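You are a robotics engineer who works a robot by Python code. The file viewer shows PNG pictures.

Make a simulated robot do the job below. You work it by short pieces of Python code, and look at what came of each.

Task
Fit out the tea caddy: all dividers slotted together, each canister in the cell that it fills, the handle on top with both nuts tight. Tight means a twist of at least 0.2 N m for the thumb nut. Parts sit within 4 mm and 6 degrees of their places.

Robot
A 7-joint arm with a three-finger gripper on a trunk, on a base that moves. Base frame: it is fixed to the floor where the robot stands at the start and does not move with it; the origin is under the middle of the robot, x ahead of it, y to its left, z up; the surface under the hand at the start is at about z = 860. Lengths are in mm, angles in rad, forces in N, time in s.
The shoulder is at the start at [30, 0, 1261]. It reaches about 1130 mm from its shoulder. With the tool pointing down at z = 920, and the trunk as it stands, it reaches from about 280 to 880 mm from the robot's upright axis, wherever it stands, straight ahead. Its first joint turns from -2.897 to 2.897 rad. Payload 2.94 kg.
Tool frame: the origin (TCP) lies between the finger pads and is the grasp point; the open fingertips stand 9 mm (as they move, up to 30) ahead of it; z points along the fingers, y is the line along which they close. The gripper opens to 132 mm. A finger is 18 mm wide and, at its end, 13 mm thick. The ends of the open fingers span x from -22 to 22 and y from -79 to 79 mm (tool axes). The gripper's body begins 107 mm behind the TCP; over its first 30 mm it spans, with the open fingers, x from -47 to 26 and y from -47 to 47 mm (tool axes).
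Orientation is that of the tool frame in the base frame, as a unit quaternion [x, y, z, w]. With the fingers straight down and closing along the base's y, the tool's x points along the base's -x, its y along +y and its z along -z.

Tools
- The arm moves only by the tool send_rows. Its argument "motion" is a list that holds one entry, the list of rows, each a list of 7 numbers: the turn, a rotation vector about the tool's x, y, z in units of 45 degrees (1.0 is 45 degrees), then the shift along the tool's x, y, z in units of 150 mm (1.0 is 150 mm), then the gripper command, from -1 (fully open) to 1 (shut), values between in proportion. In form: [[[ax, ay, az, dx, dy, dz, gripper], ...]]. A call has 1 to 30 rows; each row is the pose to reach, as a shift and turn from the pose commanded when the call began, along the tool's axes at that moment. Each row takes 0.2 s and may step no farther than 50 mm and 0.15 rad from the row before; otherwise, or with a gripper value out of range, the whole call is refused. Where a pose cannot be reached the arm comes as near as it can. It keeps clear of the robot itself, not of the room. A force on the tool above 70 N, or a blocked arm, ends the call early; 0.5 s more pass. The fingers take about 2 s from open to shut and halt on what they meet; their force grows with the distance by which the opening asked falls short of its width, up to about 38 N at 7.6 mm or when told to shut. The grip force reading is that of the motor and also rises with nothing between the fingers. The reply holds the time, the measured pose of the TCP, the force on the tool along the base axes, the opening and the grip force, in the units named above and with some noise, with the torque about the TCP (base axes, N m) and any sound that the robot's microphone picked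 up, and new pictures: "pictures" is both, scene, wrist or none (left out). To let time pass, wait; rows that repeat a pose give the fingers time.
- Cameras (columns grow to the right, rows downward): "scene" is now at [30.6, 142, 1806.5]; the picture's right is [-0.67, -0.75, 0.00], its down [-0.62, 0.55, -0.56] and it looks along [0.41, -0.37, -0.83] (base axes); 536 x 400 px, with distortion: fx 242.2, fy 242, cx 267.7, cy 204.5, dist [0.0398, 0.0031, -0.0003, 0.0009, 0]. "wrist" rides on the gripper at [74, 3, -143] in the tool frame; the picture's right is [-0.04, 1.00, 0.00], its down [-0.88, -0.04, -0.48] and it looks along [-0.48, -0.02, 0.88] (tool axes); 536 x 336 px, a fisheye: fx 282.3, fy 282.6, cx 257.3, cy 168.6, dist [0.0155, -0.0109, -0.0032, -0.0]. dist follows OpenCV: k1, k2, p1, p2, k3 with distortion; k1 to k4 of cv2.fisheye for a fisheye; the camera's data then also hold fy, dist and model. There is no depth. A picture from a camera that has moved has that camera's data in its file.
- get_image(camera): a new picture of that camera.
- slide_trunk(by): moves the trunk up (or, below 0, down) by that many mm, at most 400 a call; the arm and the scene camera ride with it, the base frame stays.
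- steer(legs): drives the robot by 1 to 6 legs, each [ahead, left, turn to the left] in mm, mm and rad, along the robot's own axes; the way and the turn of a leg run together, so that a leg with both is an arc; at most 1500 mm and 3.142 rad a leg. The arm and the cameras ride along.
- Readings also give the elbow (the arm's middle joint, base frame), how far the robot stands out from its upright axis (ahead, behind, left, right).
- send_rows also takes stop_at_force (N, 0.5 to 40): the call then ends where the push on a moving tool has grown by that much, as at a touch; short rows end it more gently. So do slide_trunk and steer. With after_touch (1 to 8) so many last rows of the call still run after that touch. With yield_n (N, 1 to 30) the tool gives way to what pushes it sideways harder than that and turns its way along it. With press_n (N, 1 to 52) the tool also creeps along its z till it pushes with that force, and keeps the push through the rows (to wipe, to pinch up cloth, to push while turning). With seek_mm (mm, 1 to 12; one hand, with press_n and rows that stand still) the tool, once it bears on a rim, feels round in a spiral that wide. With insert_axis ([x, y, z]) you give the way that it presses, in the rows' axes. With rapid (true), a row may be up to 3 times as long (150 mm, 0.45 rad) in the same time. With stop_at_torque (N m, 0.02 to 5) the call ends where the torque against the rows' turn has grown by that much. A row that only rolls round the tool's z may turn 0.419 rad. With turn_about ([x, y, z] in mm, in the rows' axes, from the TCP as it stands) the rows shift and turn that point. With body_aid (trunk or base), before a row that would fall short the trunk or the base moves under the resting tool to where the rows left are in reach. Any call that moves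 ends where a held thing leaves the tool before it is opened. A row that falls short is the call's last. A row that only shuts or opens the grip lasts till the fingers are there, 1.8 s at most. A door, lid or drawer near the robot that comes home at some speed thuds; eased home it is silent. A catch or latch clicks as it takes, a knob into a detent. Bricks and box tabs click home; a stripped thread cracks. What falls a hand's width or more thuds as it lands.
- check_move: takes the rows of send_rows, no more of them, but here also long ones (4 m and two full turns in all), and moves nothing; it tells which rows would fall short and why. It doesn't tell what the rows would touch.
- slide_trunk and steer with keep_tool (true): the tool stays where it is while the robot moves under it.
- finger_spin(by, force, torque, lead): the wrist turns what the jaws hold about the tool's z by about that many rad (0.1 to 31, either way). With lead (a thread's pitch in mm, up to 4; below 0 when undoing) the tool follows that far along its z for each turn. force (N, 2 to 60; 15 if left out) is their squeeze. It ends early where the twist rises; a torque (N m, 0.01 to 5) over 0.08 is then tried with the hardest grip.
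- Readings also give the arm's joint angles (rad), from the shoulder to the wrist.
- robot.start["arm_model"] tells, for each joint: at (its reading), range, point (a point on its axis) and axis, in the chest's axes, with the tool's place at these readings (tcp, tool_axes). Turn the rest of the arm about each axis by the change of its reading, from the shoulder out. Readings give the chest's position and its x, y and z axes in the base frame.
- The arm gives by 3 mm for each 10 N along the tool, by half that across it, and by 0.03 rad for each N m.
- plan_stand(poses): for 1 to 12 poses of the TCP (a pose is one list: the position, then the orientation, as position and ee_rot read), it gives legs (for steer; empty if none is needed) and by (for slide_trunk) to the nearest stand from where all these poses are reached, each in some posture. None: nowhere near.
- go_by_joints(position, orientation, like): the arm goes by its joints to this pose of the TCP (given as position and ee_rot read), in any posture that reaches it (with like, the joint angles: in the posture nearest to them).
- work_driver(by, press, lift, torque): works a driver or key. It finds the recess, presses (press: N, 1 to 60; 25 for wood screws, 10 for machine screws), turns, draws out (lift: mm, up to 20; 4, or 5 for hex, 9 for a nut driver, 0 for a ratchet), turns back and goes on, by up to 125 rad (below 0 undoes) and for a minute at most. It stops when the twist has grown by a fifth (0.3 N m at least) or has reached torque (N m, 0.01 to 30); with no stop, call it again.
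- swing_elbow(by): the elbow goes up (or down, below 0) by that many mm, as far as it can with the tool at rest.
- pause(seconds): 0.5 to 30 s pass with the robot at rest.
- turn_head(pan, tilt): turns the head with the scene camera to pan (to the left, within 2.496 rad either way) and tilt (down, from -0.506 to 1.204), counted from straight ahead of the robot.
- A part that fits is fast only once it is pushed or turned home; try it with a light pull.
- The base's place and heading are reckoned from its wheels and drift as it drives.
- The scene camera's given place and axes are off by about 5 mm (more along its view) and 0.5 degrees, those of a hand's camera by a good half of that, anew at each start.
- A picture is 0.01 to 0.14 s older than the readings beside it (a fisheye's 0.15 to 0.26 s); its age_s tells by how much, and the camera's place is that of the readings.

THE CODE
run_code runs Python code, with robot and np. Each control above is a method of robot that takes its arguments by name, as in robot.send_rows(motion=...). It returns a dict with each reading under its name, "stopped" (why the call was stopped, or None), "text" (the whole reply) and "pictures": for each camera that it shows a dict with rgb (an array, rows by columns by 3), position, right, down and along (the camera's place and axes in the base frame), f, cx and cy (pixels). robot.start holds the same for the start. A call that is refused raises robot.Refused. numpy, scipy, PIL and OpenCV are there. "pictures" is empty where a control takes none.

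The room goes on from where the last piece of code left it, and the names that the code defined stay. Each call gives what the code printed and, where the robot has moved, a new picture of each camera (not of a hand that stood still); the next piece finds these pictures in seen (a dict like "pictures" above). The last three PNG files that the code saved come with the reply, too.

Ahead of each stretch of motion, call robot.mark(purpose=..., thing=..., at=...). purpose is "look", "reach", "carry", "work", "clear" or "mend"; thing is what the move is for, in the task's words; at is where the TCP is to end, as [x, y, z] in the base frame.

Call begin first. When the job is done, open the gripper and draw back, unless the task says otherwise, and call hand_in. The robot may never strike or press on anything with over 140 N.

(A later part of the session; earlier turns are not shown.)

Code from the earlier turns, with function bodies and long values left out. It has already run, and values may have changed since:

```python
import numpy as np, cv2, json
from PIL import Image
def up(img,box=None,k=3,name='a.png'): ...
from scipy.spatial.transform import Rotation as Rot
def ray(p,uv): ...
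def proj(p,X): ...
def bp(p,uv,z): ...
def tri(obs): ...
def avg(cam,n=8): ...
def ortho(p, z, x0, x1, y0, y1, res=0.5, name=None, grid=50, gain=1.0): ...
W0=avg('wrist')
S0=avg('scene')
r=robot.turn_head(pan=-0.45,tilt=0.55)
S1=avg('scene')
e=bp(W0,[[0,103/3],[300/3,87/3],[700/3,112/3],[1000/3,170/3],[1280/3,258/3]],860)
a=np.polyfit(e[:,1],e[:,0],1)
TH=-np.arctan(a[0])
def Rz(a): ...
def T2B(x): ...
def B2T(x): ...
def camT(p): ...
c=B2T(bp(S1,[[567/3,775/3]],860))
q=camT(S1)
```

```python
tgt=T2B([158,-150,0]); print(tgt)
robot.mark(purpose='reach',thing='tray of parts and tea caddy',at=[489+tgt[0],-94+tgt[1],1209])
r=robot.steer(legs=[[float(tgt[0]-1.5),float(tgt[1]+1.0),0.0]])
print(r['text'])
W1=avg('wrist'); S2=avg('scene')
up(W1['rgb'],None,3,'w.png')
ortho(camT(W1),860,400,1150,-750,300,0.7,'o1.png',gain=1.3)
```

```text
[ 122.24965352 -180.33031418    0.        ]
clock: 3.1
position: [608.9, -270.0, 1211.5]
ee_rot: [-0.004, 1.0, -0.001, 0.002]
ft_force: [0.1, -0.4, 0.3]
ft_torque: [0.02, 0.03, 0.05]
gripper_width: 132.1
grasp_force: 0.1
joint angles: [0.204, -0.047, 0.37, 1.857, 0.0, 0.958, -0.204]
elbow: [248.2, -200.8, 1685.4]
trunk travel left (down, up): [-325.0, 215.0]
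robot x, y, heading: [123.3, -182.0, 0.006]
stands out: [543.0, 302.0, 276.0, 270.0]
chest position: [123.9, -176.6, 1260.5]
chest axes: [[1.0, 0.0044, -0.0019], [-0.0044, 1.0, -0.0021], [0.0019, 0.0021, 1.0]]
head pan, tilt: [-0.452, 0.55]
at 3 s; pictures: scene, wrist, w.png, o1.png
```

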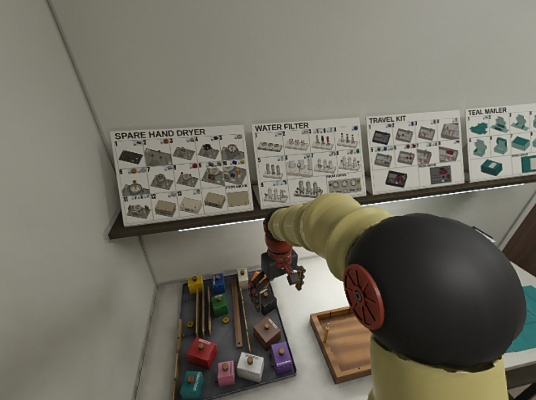

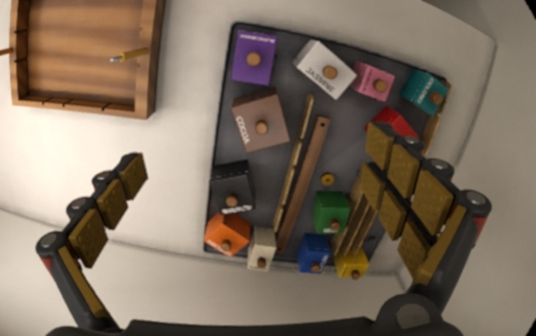

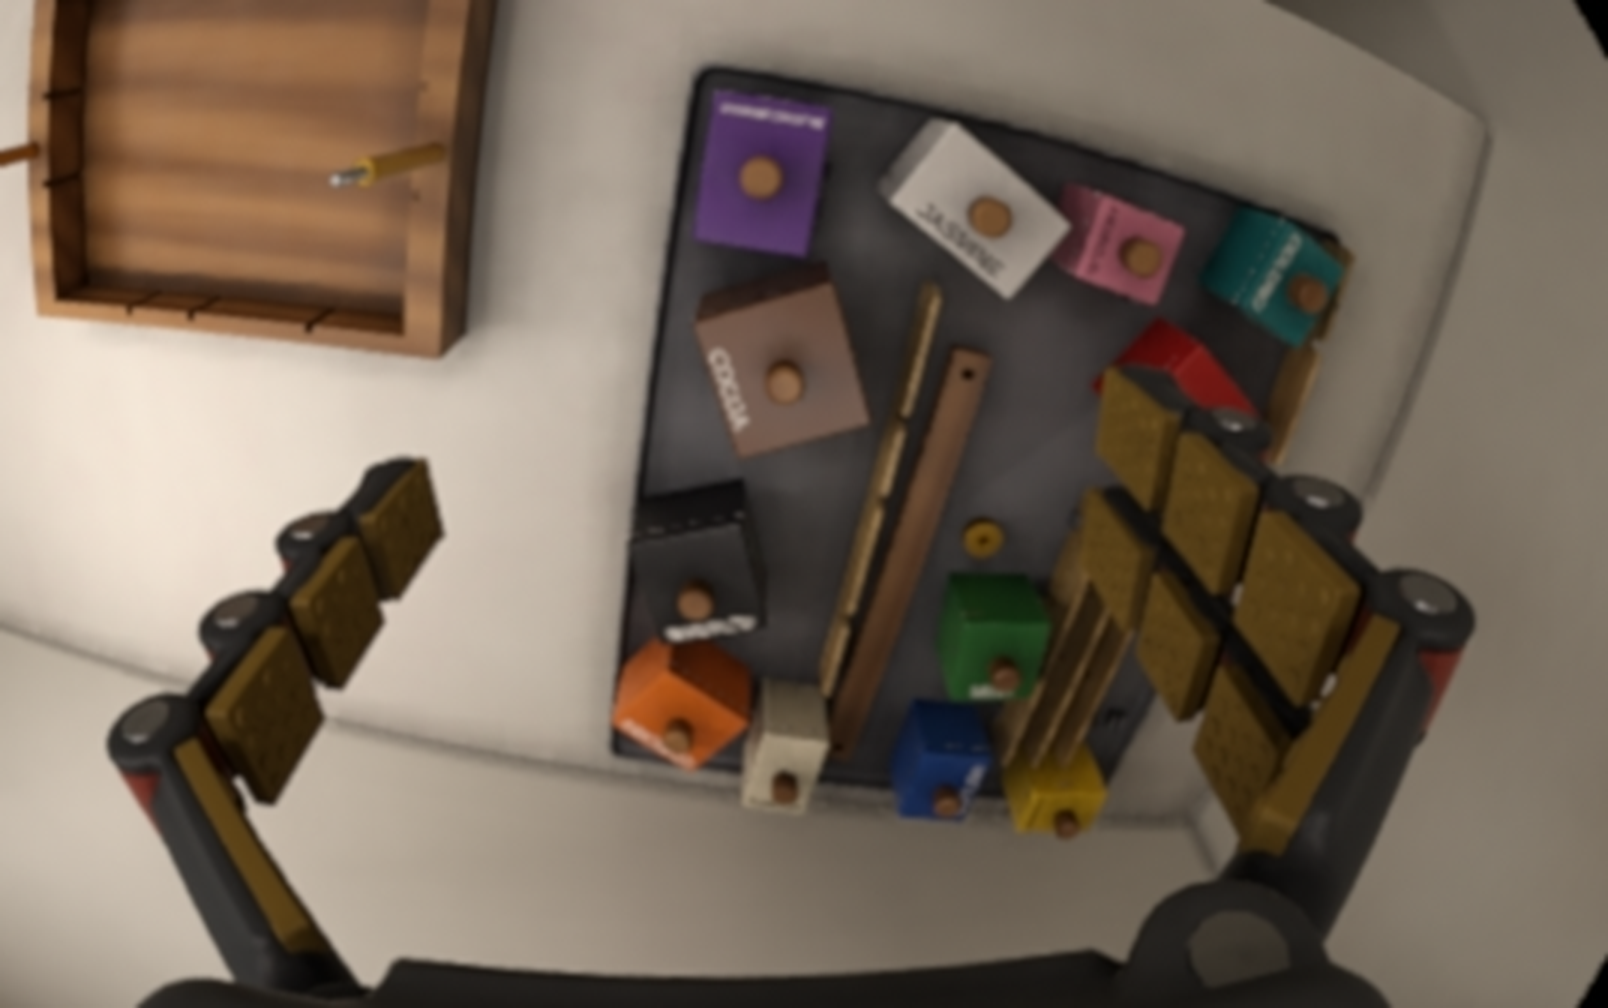

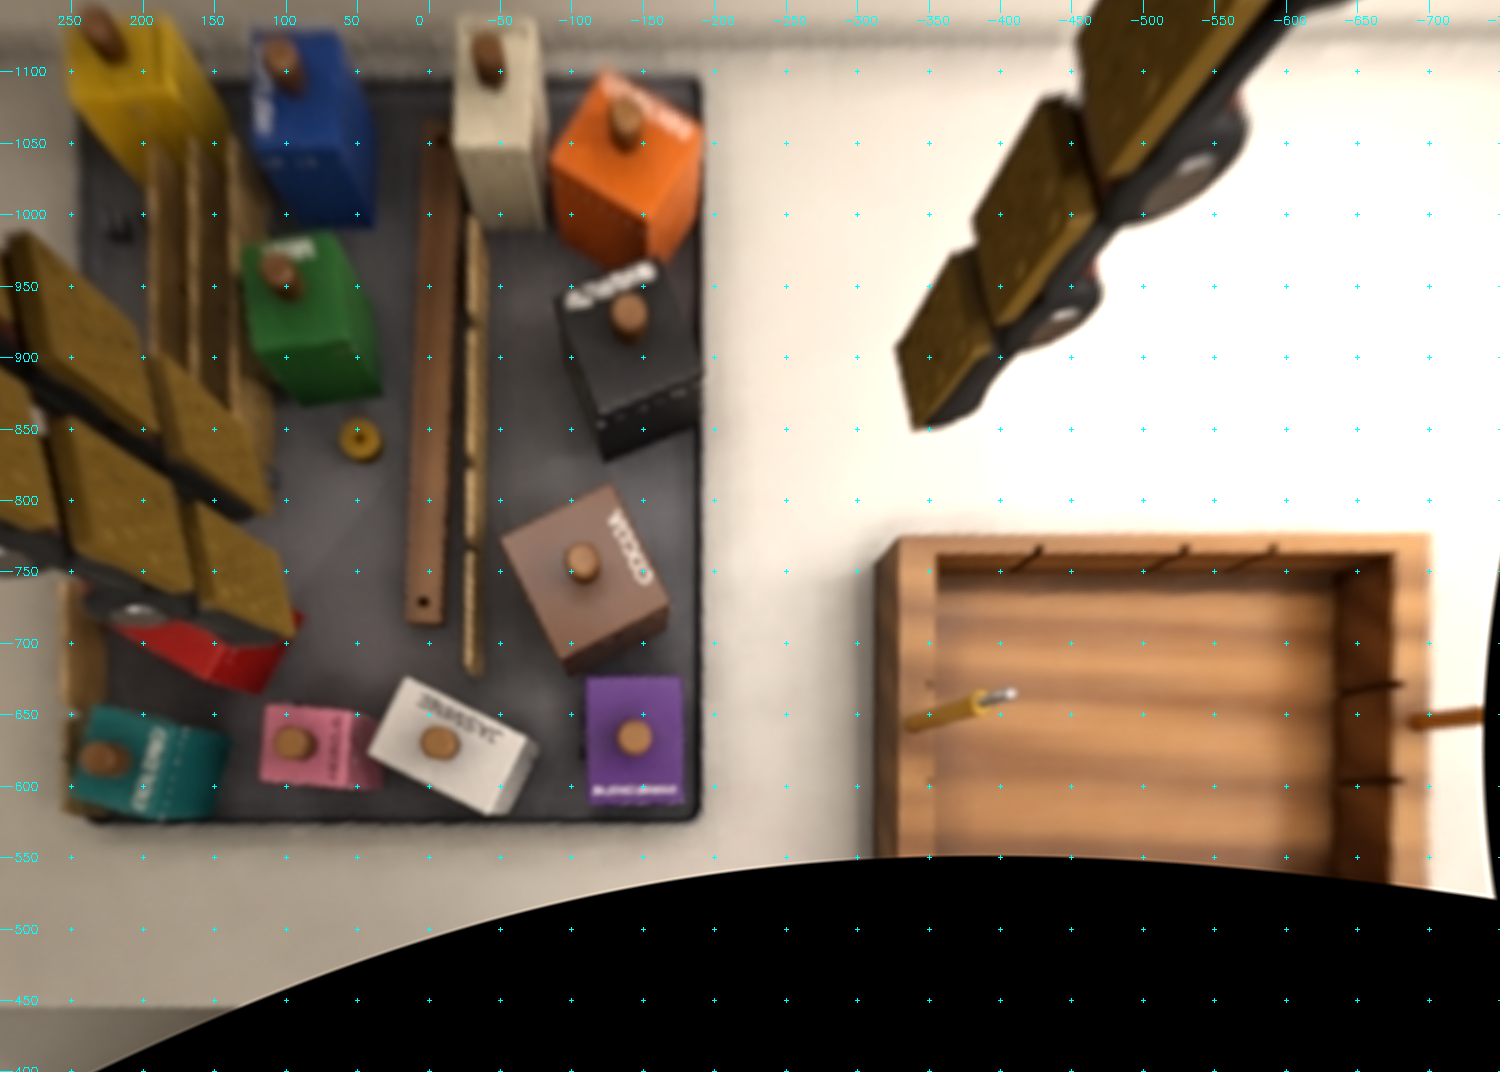

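```python
from scipy.spatial.transform import Slerp
from scipy.interpolate import CubicSpline, PchipInterpolator
LAST=r
def poseT(r):
    return B2T(r['position']), Rz(TH).T@Rot.from_quat(r['ee_rot']).as_matrix()
R0=np.diag([-1.,1,-1])
def RD(yaw=0,tilt=0,roll=0):
    # degrees; tilt>0: fingers point away from the camera side
    return Rz(np.radians(yaw))@Rot.from_euler('y',-np.radians(tilt)).as_matrix()@Rot.from_euler('x',np.radians(roll)).as_matrix()@R0
def angs(R):
    e=Rot.from_matrix(R@R0.T).as_euler('ZYX',degrees=True); return np.array([e[0],-e[1],e[2]])
CMD=list(poseT(r)); GRIP=-1.0
def gw(w): return float(np.clip(1-2*w/132.0,-1,1))
def mkrows(poses,base=None):
    p0,Rb=base if base is not None else CMD
    rows=[]
    for p,R,g in poses:
        rv=Rot.from_matrix(Rb.T@R).as_rotvec()/(np.pi/4); d=Rb.T@(np.array(p)-p0)/150
        rows.append([float(x) for x in (*rv,*d,g)])
    return rows
def path(wps,step=42,astep=0.125,blend=25,ease=True,start=None,g0=None):
    # wps: list of (p,R,g); polyline with rounded corners, eased ends
    st=start if start is not None else CMD
    P=[np.array(st[0],float)]; Rs=[st[1]]; G=[GRIP if g0 is None else g0]
    for w in wps:
        P.append(np.array(w[0],float)); Rs.append(w[1] if len(w)>1 and w[1] is not None else Rs[-1]); G.append(w[2] if len(w)>2 and w[2] is not None else G[-1])
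    L=[max(np.linalg.norm(P[i+1]-P[i]),Rot.from_matrix(Rs[i].T@Rs[i+1]).magnitude()*step/astep,1e-3) for i in range(len(P)-1)]
    S=np.r_[0,np.cumsum(L)]; sl=Slerp(S,Rot.from_matrix(np.array(Rs))); P=np.array(P)
    tot=S[-1]
    if ease:
        n=int(np.ceil(tot/step+1.3)); w=np.ones(n)
        if n>=4: w[0]=.55; w[-1]=.35; w[-2]=.8
        elif n>=2: w[-1]=.6
    else:
        n=int(np.ceil(tot/step)); w=np.ones(n)
    ss=np.cumsum(w)/w.sum()*tot; out=[]
    for s_ in ss:
        s_=min(s_,tot); b=min(blend,s_,tot-s_); q=np.linspace(s_-b,s_+b,9)
        p=np.array([np.interp(q,S,P[:,k]).mean() for k in range(3)])
        out.append((p,sl(s_).as_matrix(),float(np.interp(s_,S,G))))
    return out
def show(r):
    p,R=poseT(r)
    print('t %.1f'%r['clock'],'pos',p.round(1),'ang',angs(R).round(2),'F',B2T(r['ft_force']).round(1),'M',B2T(r['ft_torque']).round(2),'w',r['gripper_width'],'gf',r['grasp_force'],'stop',r['stopped'])
    known=('clock','position','ee_rot','ft_force','ft_torque','gripper_width','grasp_force','joint angles','elbow','trunk','robot x','stands','chest','head')
    for l in r['text'].split('\n'):
        if not l.startswith(known): print('   >',l)
def send(poses,quiet=False,**kw):
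    global CMD,GRIP,LAST
    for i in range(0,len(poses),30):
        ch=poses[i:i+30]
        r=robot.send_rows(motion=[mkrows(ch)],**kw); LAST=r; GRIP=ch[-1][2]
        if r['stopped'] or any(k in kw for k in('press_n','yield_n')):
            CMD=list(poseT(r)); break
        CMD=[np.array(ch[-1][0],float),ch[-1][1]]
    if not quiet: show(r)
    return r
def go(*wps,step=42,astep=0.125,blend=25,ease=True,hold=0,**kw):
    ps=path(wps,step,astep,blend,ease); ps+= [ps[-1]]*hold
    return send(ps,**kw)
def chk(*wps):
    ps=path(wps); 
    if len(ps)>30: ps=ps[1::2]+[ps[-1]]
    print(robot.check_move(motion=[mkrows(ps)])['text'])
def mark(purpose,thing,at): robot.mark(purpose=purpose,thing=thing,at=[float(x) for x in T2B(at)])
def status(r=None):
    r=r or LAST; print('q',r['joint angles'],'elbow',B2T(r['elbow']).round(),'trunk',r['trunk travel left (down, up)'],'base',r['robot x, y, heading'])
VIEWS={}
def snap(name,n=8,k=3,save=True):
    p=camT(avg('wrist',n)); p['tool']=poseT(LAST); p['w']=LAST['gripper_width']; VIEWS[name]=p
    if save: up(p['rgb'],None,k,'w.png')
    return p
for p,rr in [(W0,robot.start),(W1,r)]:
    q=camT(p); tp,tR=poseT(rr)
    print(tR.T@(q['position']-tp), (tR.T@np.array([q['right'],q['down'],q['along']]).T).T.round(4).tolist())
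q=camT(W1); q['tool']=poseT(r); VIEWS['w1']=q
show(r)
print(RD(0,20)[:,2])
chk(([650,-400,1130],RD(3)),([620,-480,1060],RD(0)))
```

```text
[  74.37259354    3.58629677 -142.99676852] [[-0.0437, 0.9991, 0.0017], [-0.8772, -0.0375, -0.4787], [-0.4781, -0.0224, 0.878]]
[  72.99419472    4.40047509 -143.10168886] [[-0.0466, 0.999, 0.0007], [-0.8804, -0.0408, -0.4726], [-0.472, -0.0225, 0.8813]]
t 3.1 pos [ 652.6 -133.5 1211.5] ang [12.81  0.23 -0.12] F [ 0.2 -0.4  0.3] M [0.01 0.03 0.05] w 132.1 gf 0.1 stop None
[ 0.34202014  0.         -0.93969262]
every row is in reach
at 3 s; pictures: scene, wrist
```

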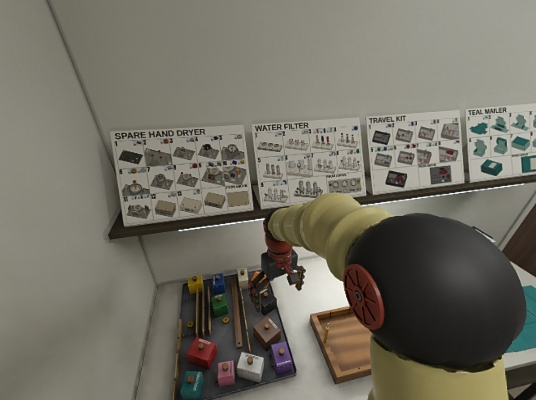

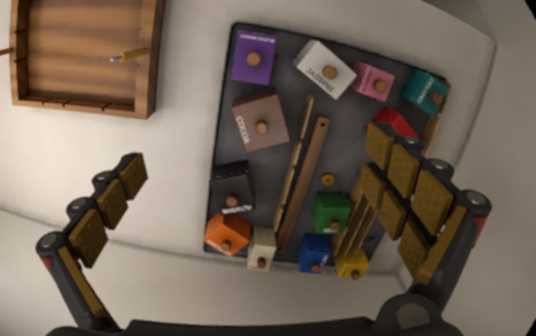

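```python
MOUNT=[]
def addmount(p):
    tp,tR=p['tool']; MOUNT.append((tR.T@(p['position']-tp), tR.T@np.array([p['right'],p['down'],p['along']]).T))
q=camT(W0); q['tool']=poseT(robot.start); VIEWS['w0']=q; addmount(q); addmount(VIEWS['w1'])
mark('look','grooves of the tea caddy',[610,-480,1060])
r=go(([635,-370,1130],RD(3)),([610,-480,1060],RD(0)),blend=50)
status()
p=snap('c0'); addmount(p)
ortho(p,908,490,800,-690,-270,0.3,'o1.png',gain=1.2)
```

```text
t 6.4 pos [ 610.5 -481.8 1060.9] ang [ 0.07 -0.34 -0.04] F [-0.1 -0.6  0.2] M [-0.01  0.03  0.  ] w 132.1 gf 0.0 stop None
   > joints allow a turn about the tool's z of: [3.665, -2.269]
q [0.894, 0.251, 0.483, 1.691, -0.005, 0.717, -0.672] elbow [ 373. -291. 1616.] trunk [-325.0, 215.0] base [123.1, -181.7, 0.006]
at 6 s; pictures: scene, wrist, w.png, o1.png
```

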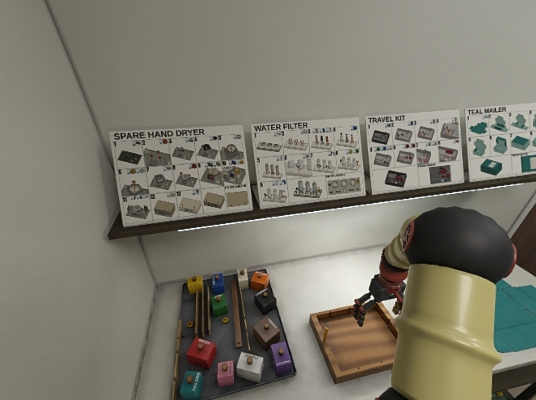

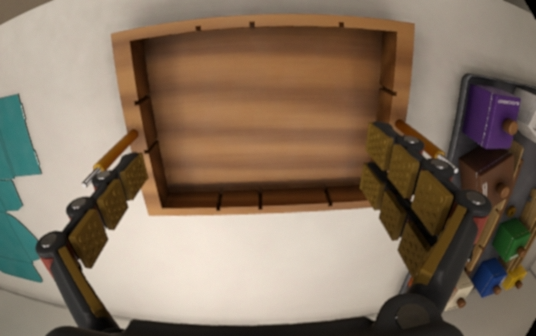

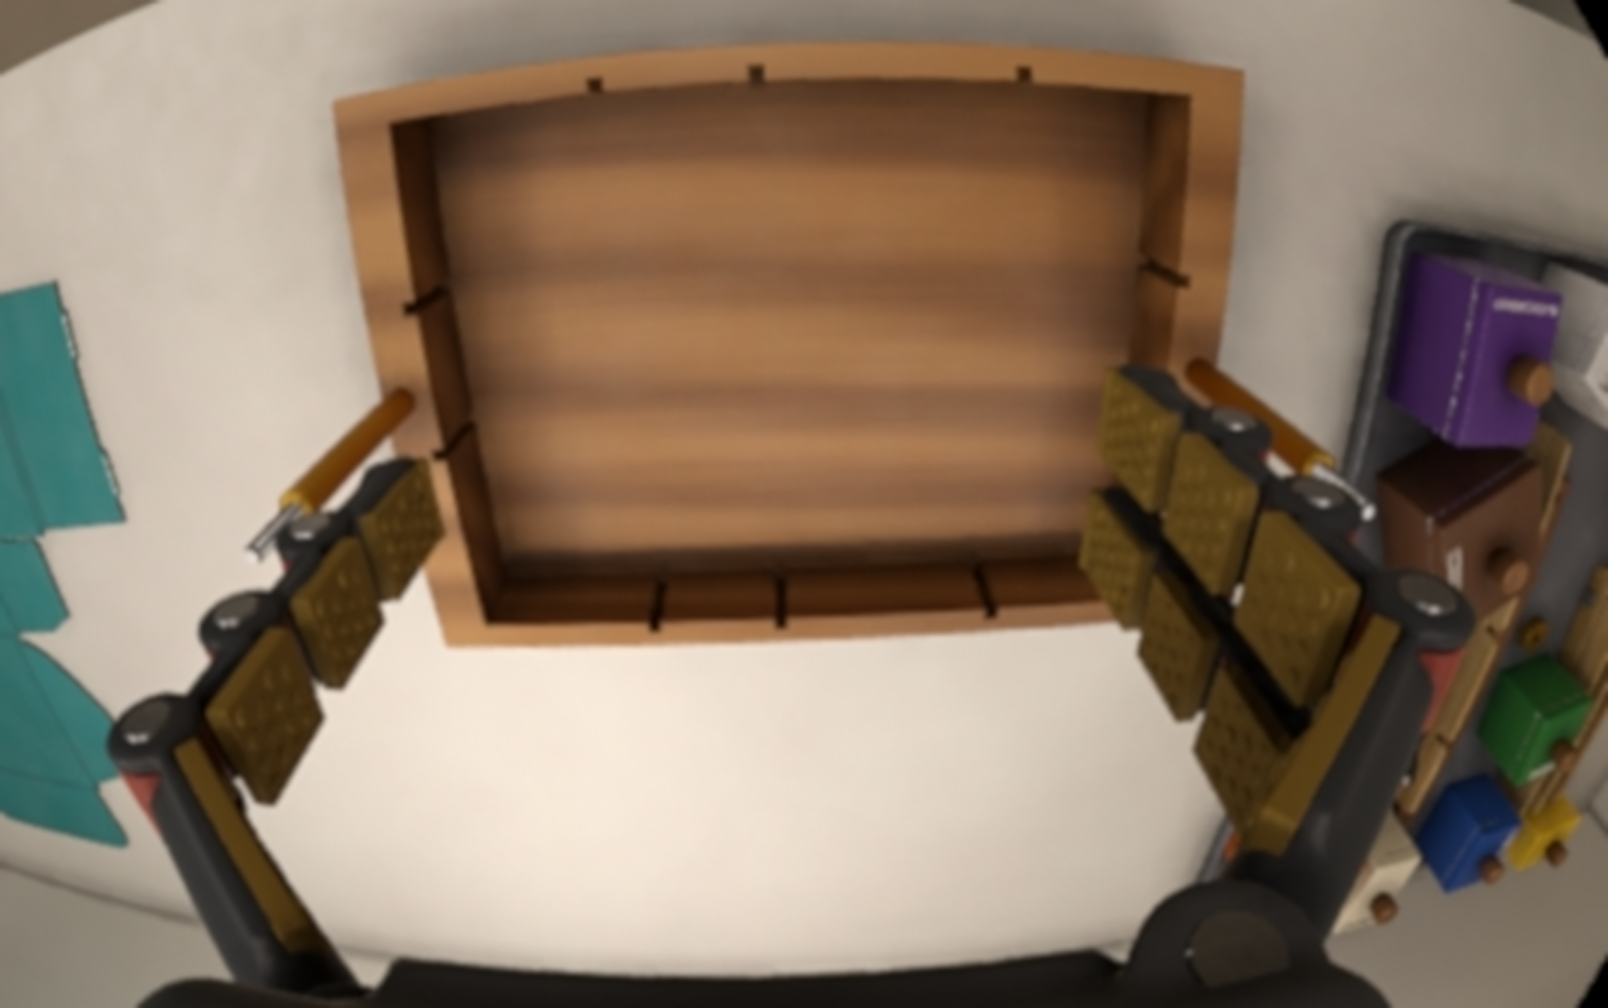

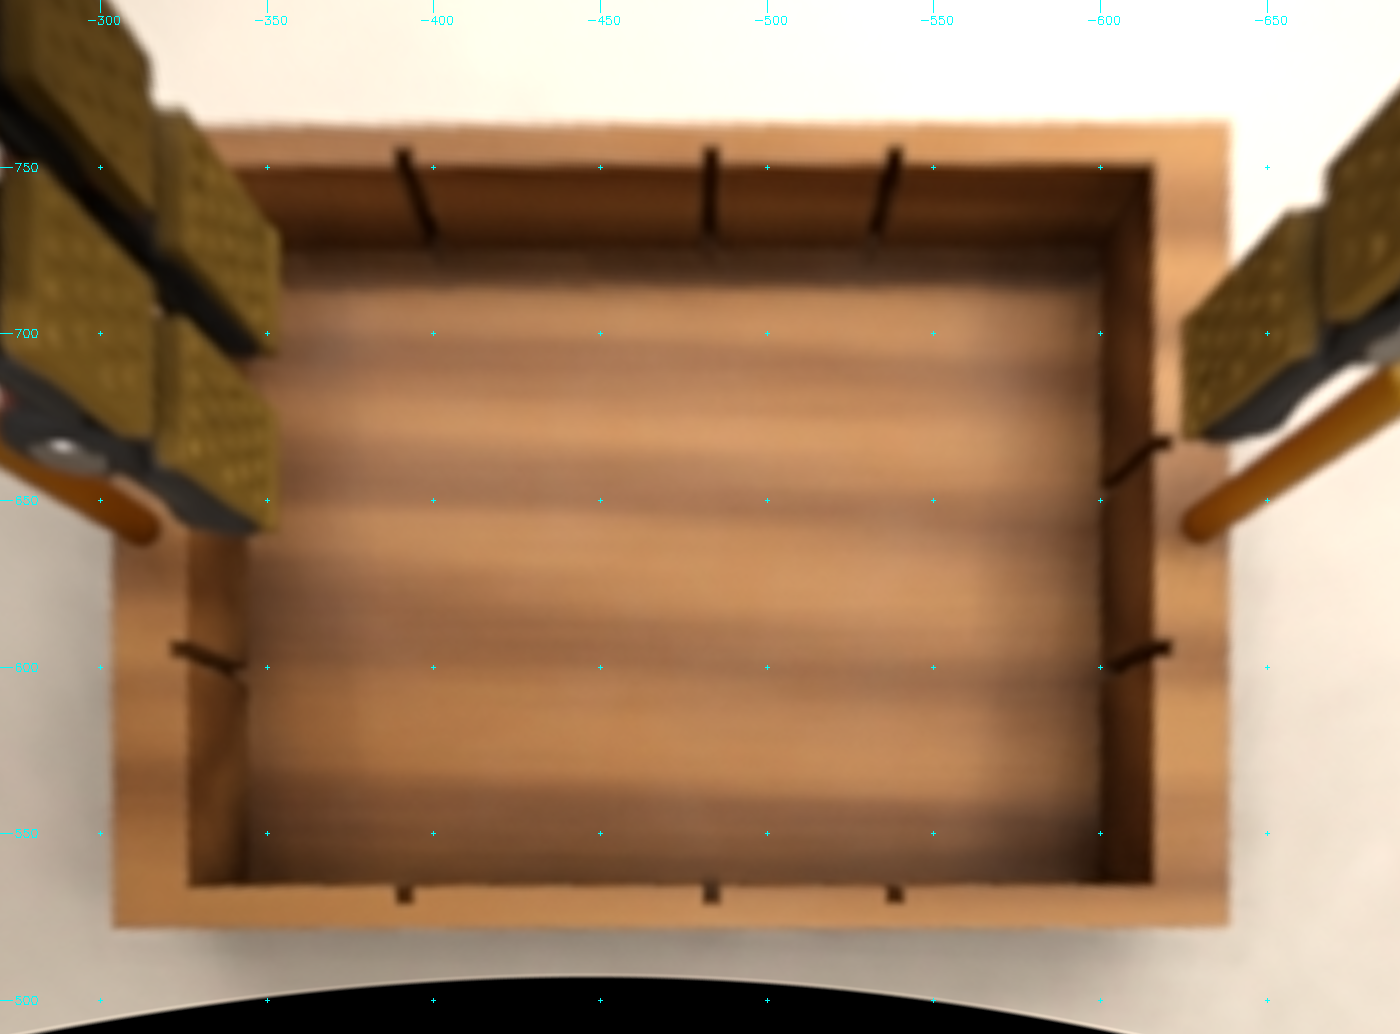

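```python
S3=avg('scene')
a=Image.fromarray(S1['rgb'][170:220,150:240]).resize((1080,600),Image.BICUBIC)
b=Image.fromarray(S3['rgb'][205:255,100:190]).resize((1080,600),Image.BICUBIC)
c=Image.new('RGB',(1080,1200)); c.paste(a,(0,0)); c.paste(b,(0,600)); c.save('a.png')
up(S3['rgb'],(300,190,536,400),6,'s.png')
up(S3['rgb'],(160,260,310,400),8,'b.png')
```

```text
at 6 s; pictures: a.png, s.png, b.png
```

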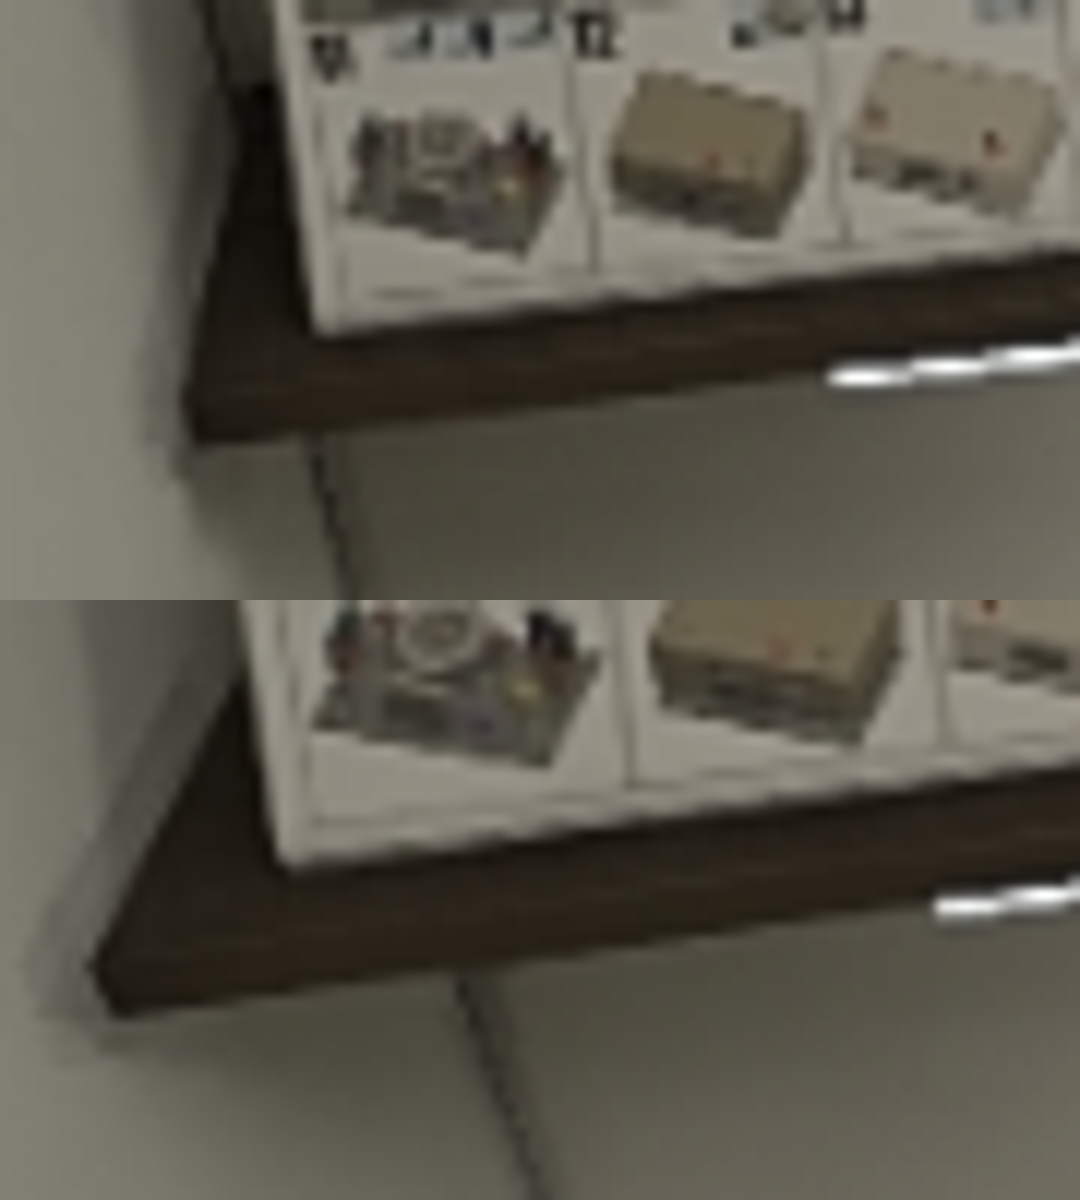

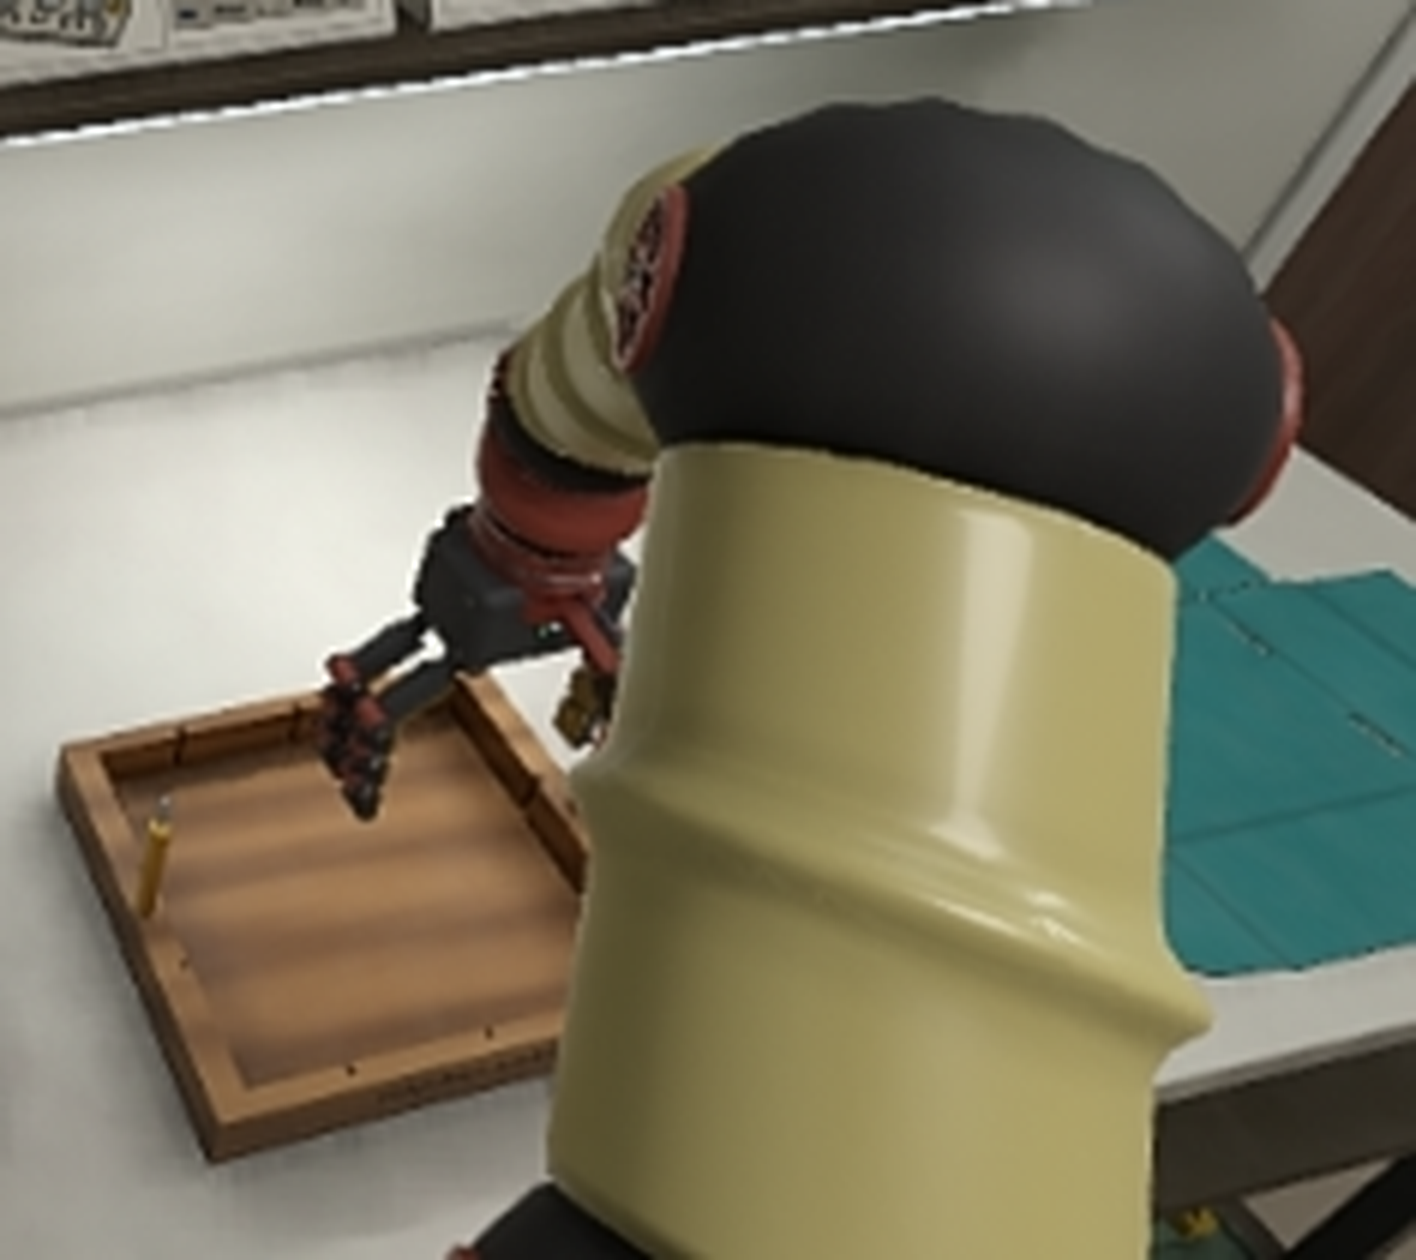

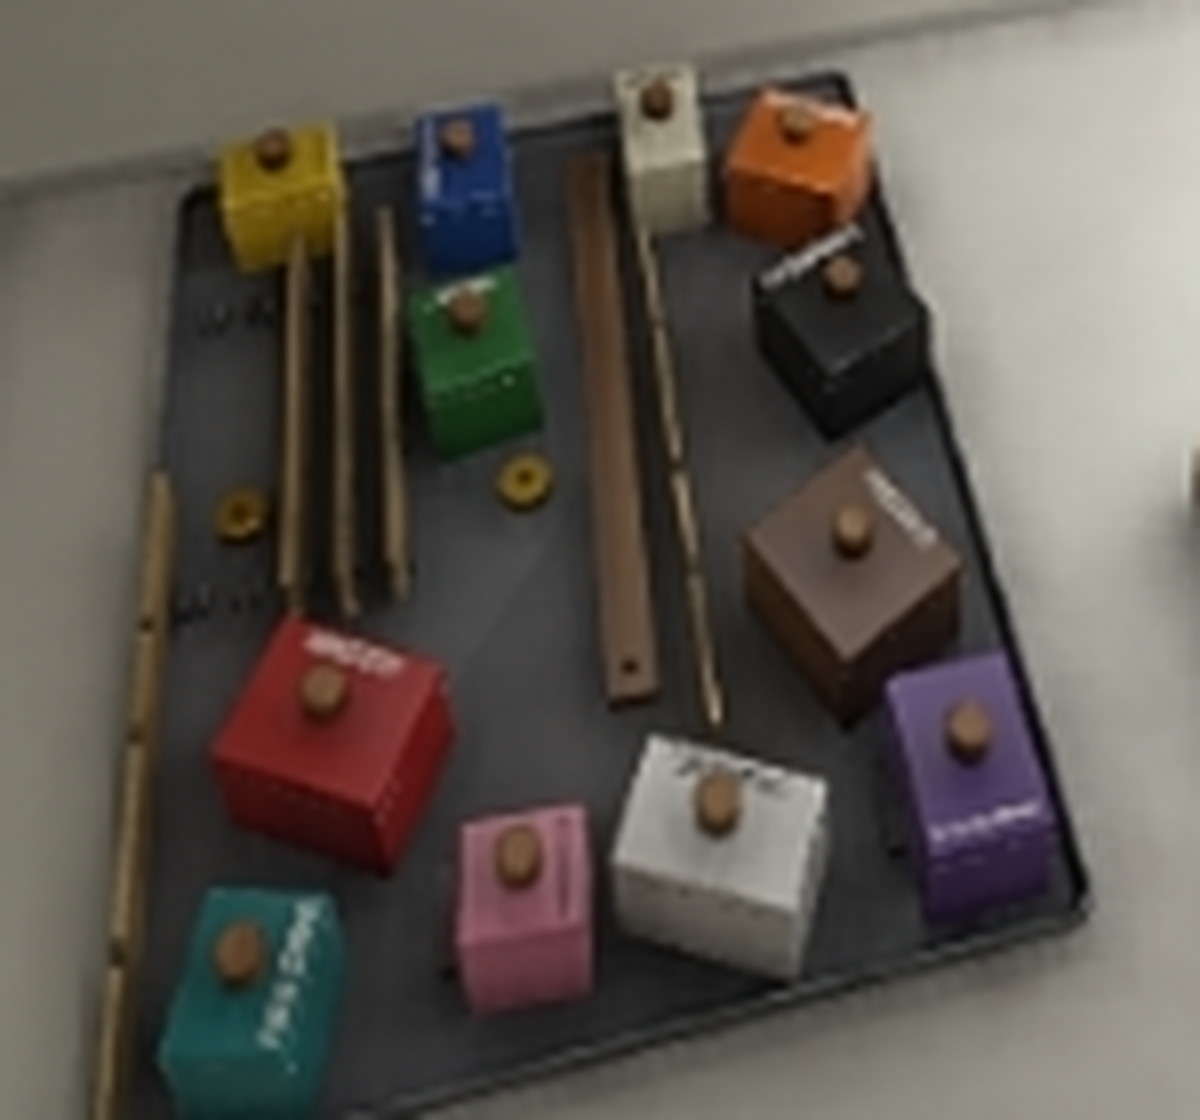

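```python
def px(x,y,box,k): return np.array([box[0]+(x+.5)/k-.5, box[1]+(y+.5)/k-.5])
s1=camT(S1); s3=camT(S3)
for nm,a,b in [('shelf low corner',(192,445),(110,1020-600)),('shelf top corner',(183,405),(90,968-600)),('light end',(830,379),(935,909-600)),('sheet corner',(320,336),(285,868-600))]:
    print(nm,tri([(s1,px(*a,(150,170),12)),(s3,px(*b,(100,205),12))]))
w1=VIEWS['w1']; c0=VIEWS['c0']; w0=VIEWS['w0']
def P3(x,y): return px(x,y,(0,0),3)
print('purple knob',tri([(w1,P3(761,176)),(c0,P3(1537,384))]))
print('brown knob',tri([(w1,P3(785,384)),(c0,P3(1514,575))]))
print('post L tip',tri([(w1,P3(335,181)),(c0,P3(1368,512))]))
print('post L base',tri([(w1,P3(440,153)),(c0,P3(1196,372))]))
print('rim far right out',tri([(w1,P3(38,315)),(c0,P3(446,646))]))
print('rim far right in',tri([(w1,P3(56,298)),(c0,P3(486,623))]))
print('nut1',tri([(w1,P3(984,538)),(c0,P3(1536,633))]))
print('div near end top',tri([(w1,P3(935,285)),(c0,P3(1568,441))]))
```

```text
shelf low corner (array([ 877.82839118,  352.15463928, 1347.52513945]), [array([0.2, 0.3]), array([-0.3, -0.4])])
shelf top corner (array([ 880.73864502,  352.70035037, 1361.6285534 ]), [array([0.1, 0.1]), array([-0.1, -0.1])])
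light end (array([ 893.45777804,  153.59821867, 1335.53502474]), [array([0.3, 0.3]), array([-0.3, -0.3])])
sheet corner (array([ 909.19222653,  313.35935687, 1365.70162948]), [array([0.1, 0.1]), array([-0.1, -0.1])])
purple knob (array([ 626.25246946, -144.4330788 ,  946.48467706]), [array([-0.5,  1.5]), array([ 0.4, -1.6])])
brown knob (array([ 727.67282487, -114.20167545,  946.85277172]), [array([-0.4,  1. ]), array([ 0.3, -1.1])])
post L tip (array([ 637.04876711, -316.41414522, 1032.50089538]), [array([-0.5,  1.1]), array([ 0.4, -1.7])])
post L base (array([ 638.39967527, -315.79281127,  913.83866613]), [array([-0.4,  1.1]), array([ 0.4, -1.5])])
rim far right out (array([ 753.01420123, -631.69231171,  921.13659976]), [array([-0.1,  0.1]), array([ 0. , -0.2])])
rim far right in (array([ 739.57154706, -608.77462771,  921.82665068]), [array([-0.2,  0.3]), array([ 0.2, -0.5])])
nut1 (array([833.00462755,  41.71342468, 877.52190796]), [array([-0.1,  0.2]), array([ 0. , -0.2])])
div near end top (array([672.84727654, -40.62404232, 901.84446343]), [array([-0.8,  1.9]), array([ 0.5, -1.9])])
at 6 s; pictures: none, as the robot has not moved
```

```python
mark('reach','first long divider',[715,-20,1075])
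r=go(([650,-340,1090],RD(0)),([715,-20,1075],RD(0)),blend=50)
status()
p=snap('t0'); addmount(p)
ortho(p,925,560,1120,-260,300,0.45,'o1.png',gain=1.5)
```

```text
t 10.1 pos [ 716.6  -23.2 1073.8] ang [ 0.07 -0.33 -0.15] F [ 0.2 -0.5  0.3] M [-0.    0.01  0.03] w 132.1 gf 0.1 stop None
   > joints allow a turn about the tool's z of: [2.793, -3.142]
q [-0.003, 0.229, 0.483, 1.686, 0.002, 0.747, 0.218] elbow [ 410.  -94. 1616.] trunk [-325.0, 215.0] base [123.1, -181.7, 0.006]
at 10 s; pictures: scene, wrist, w.png, o1.png
```

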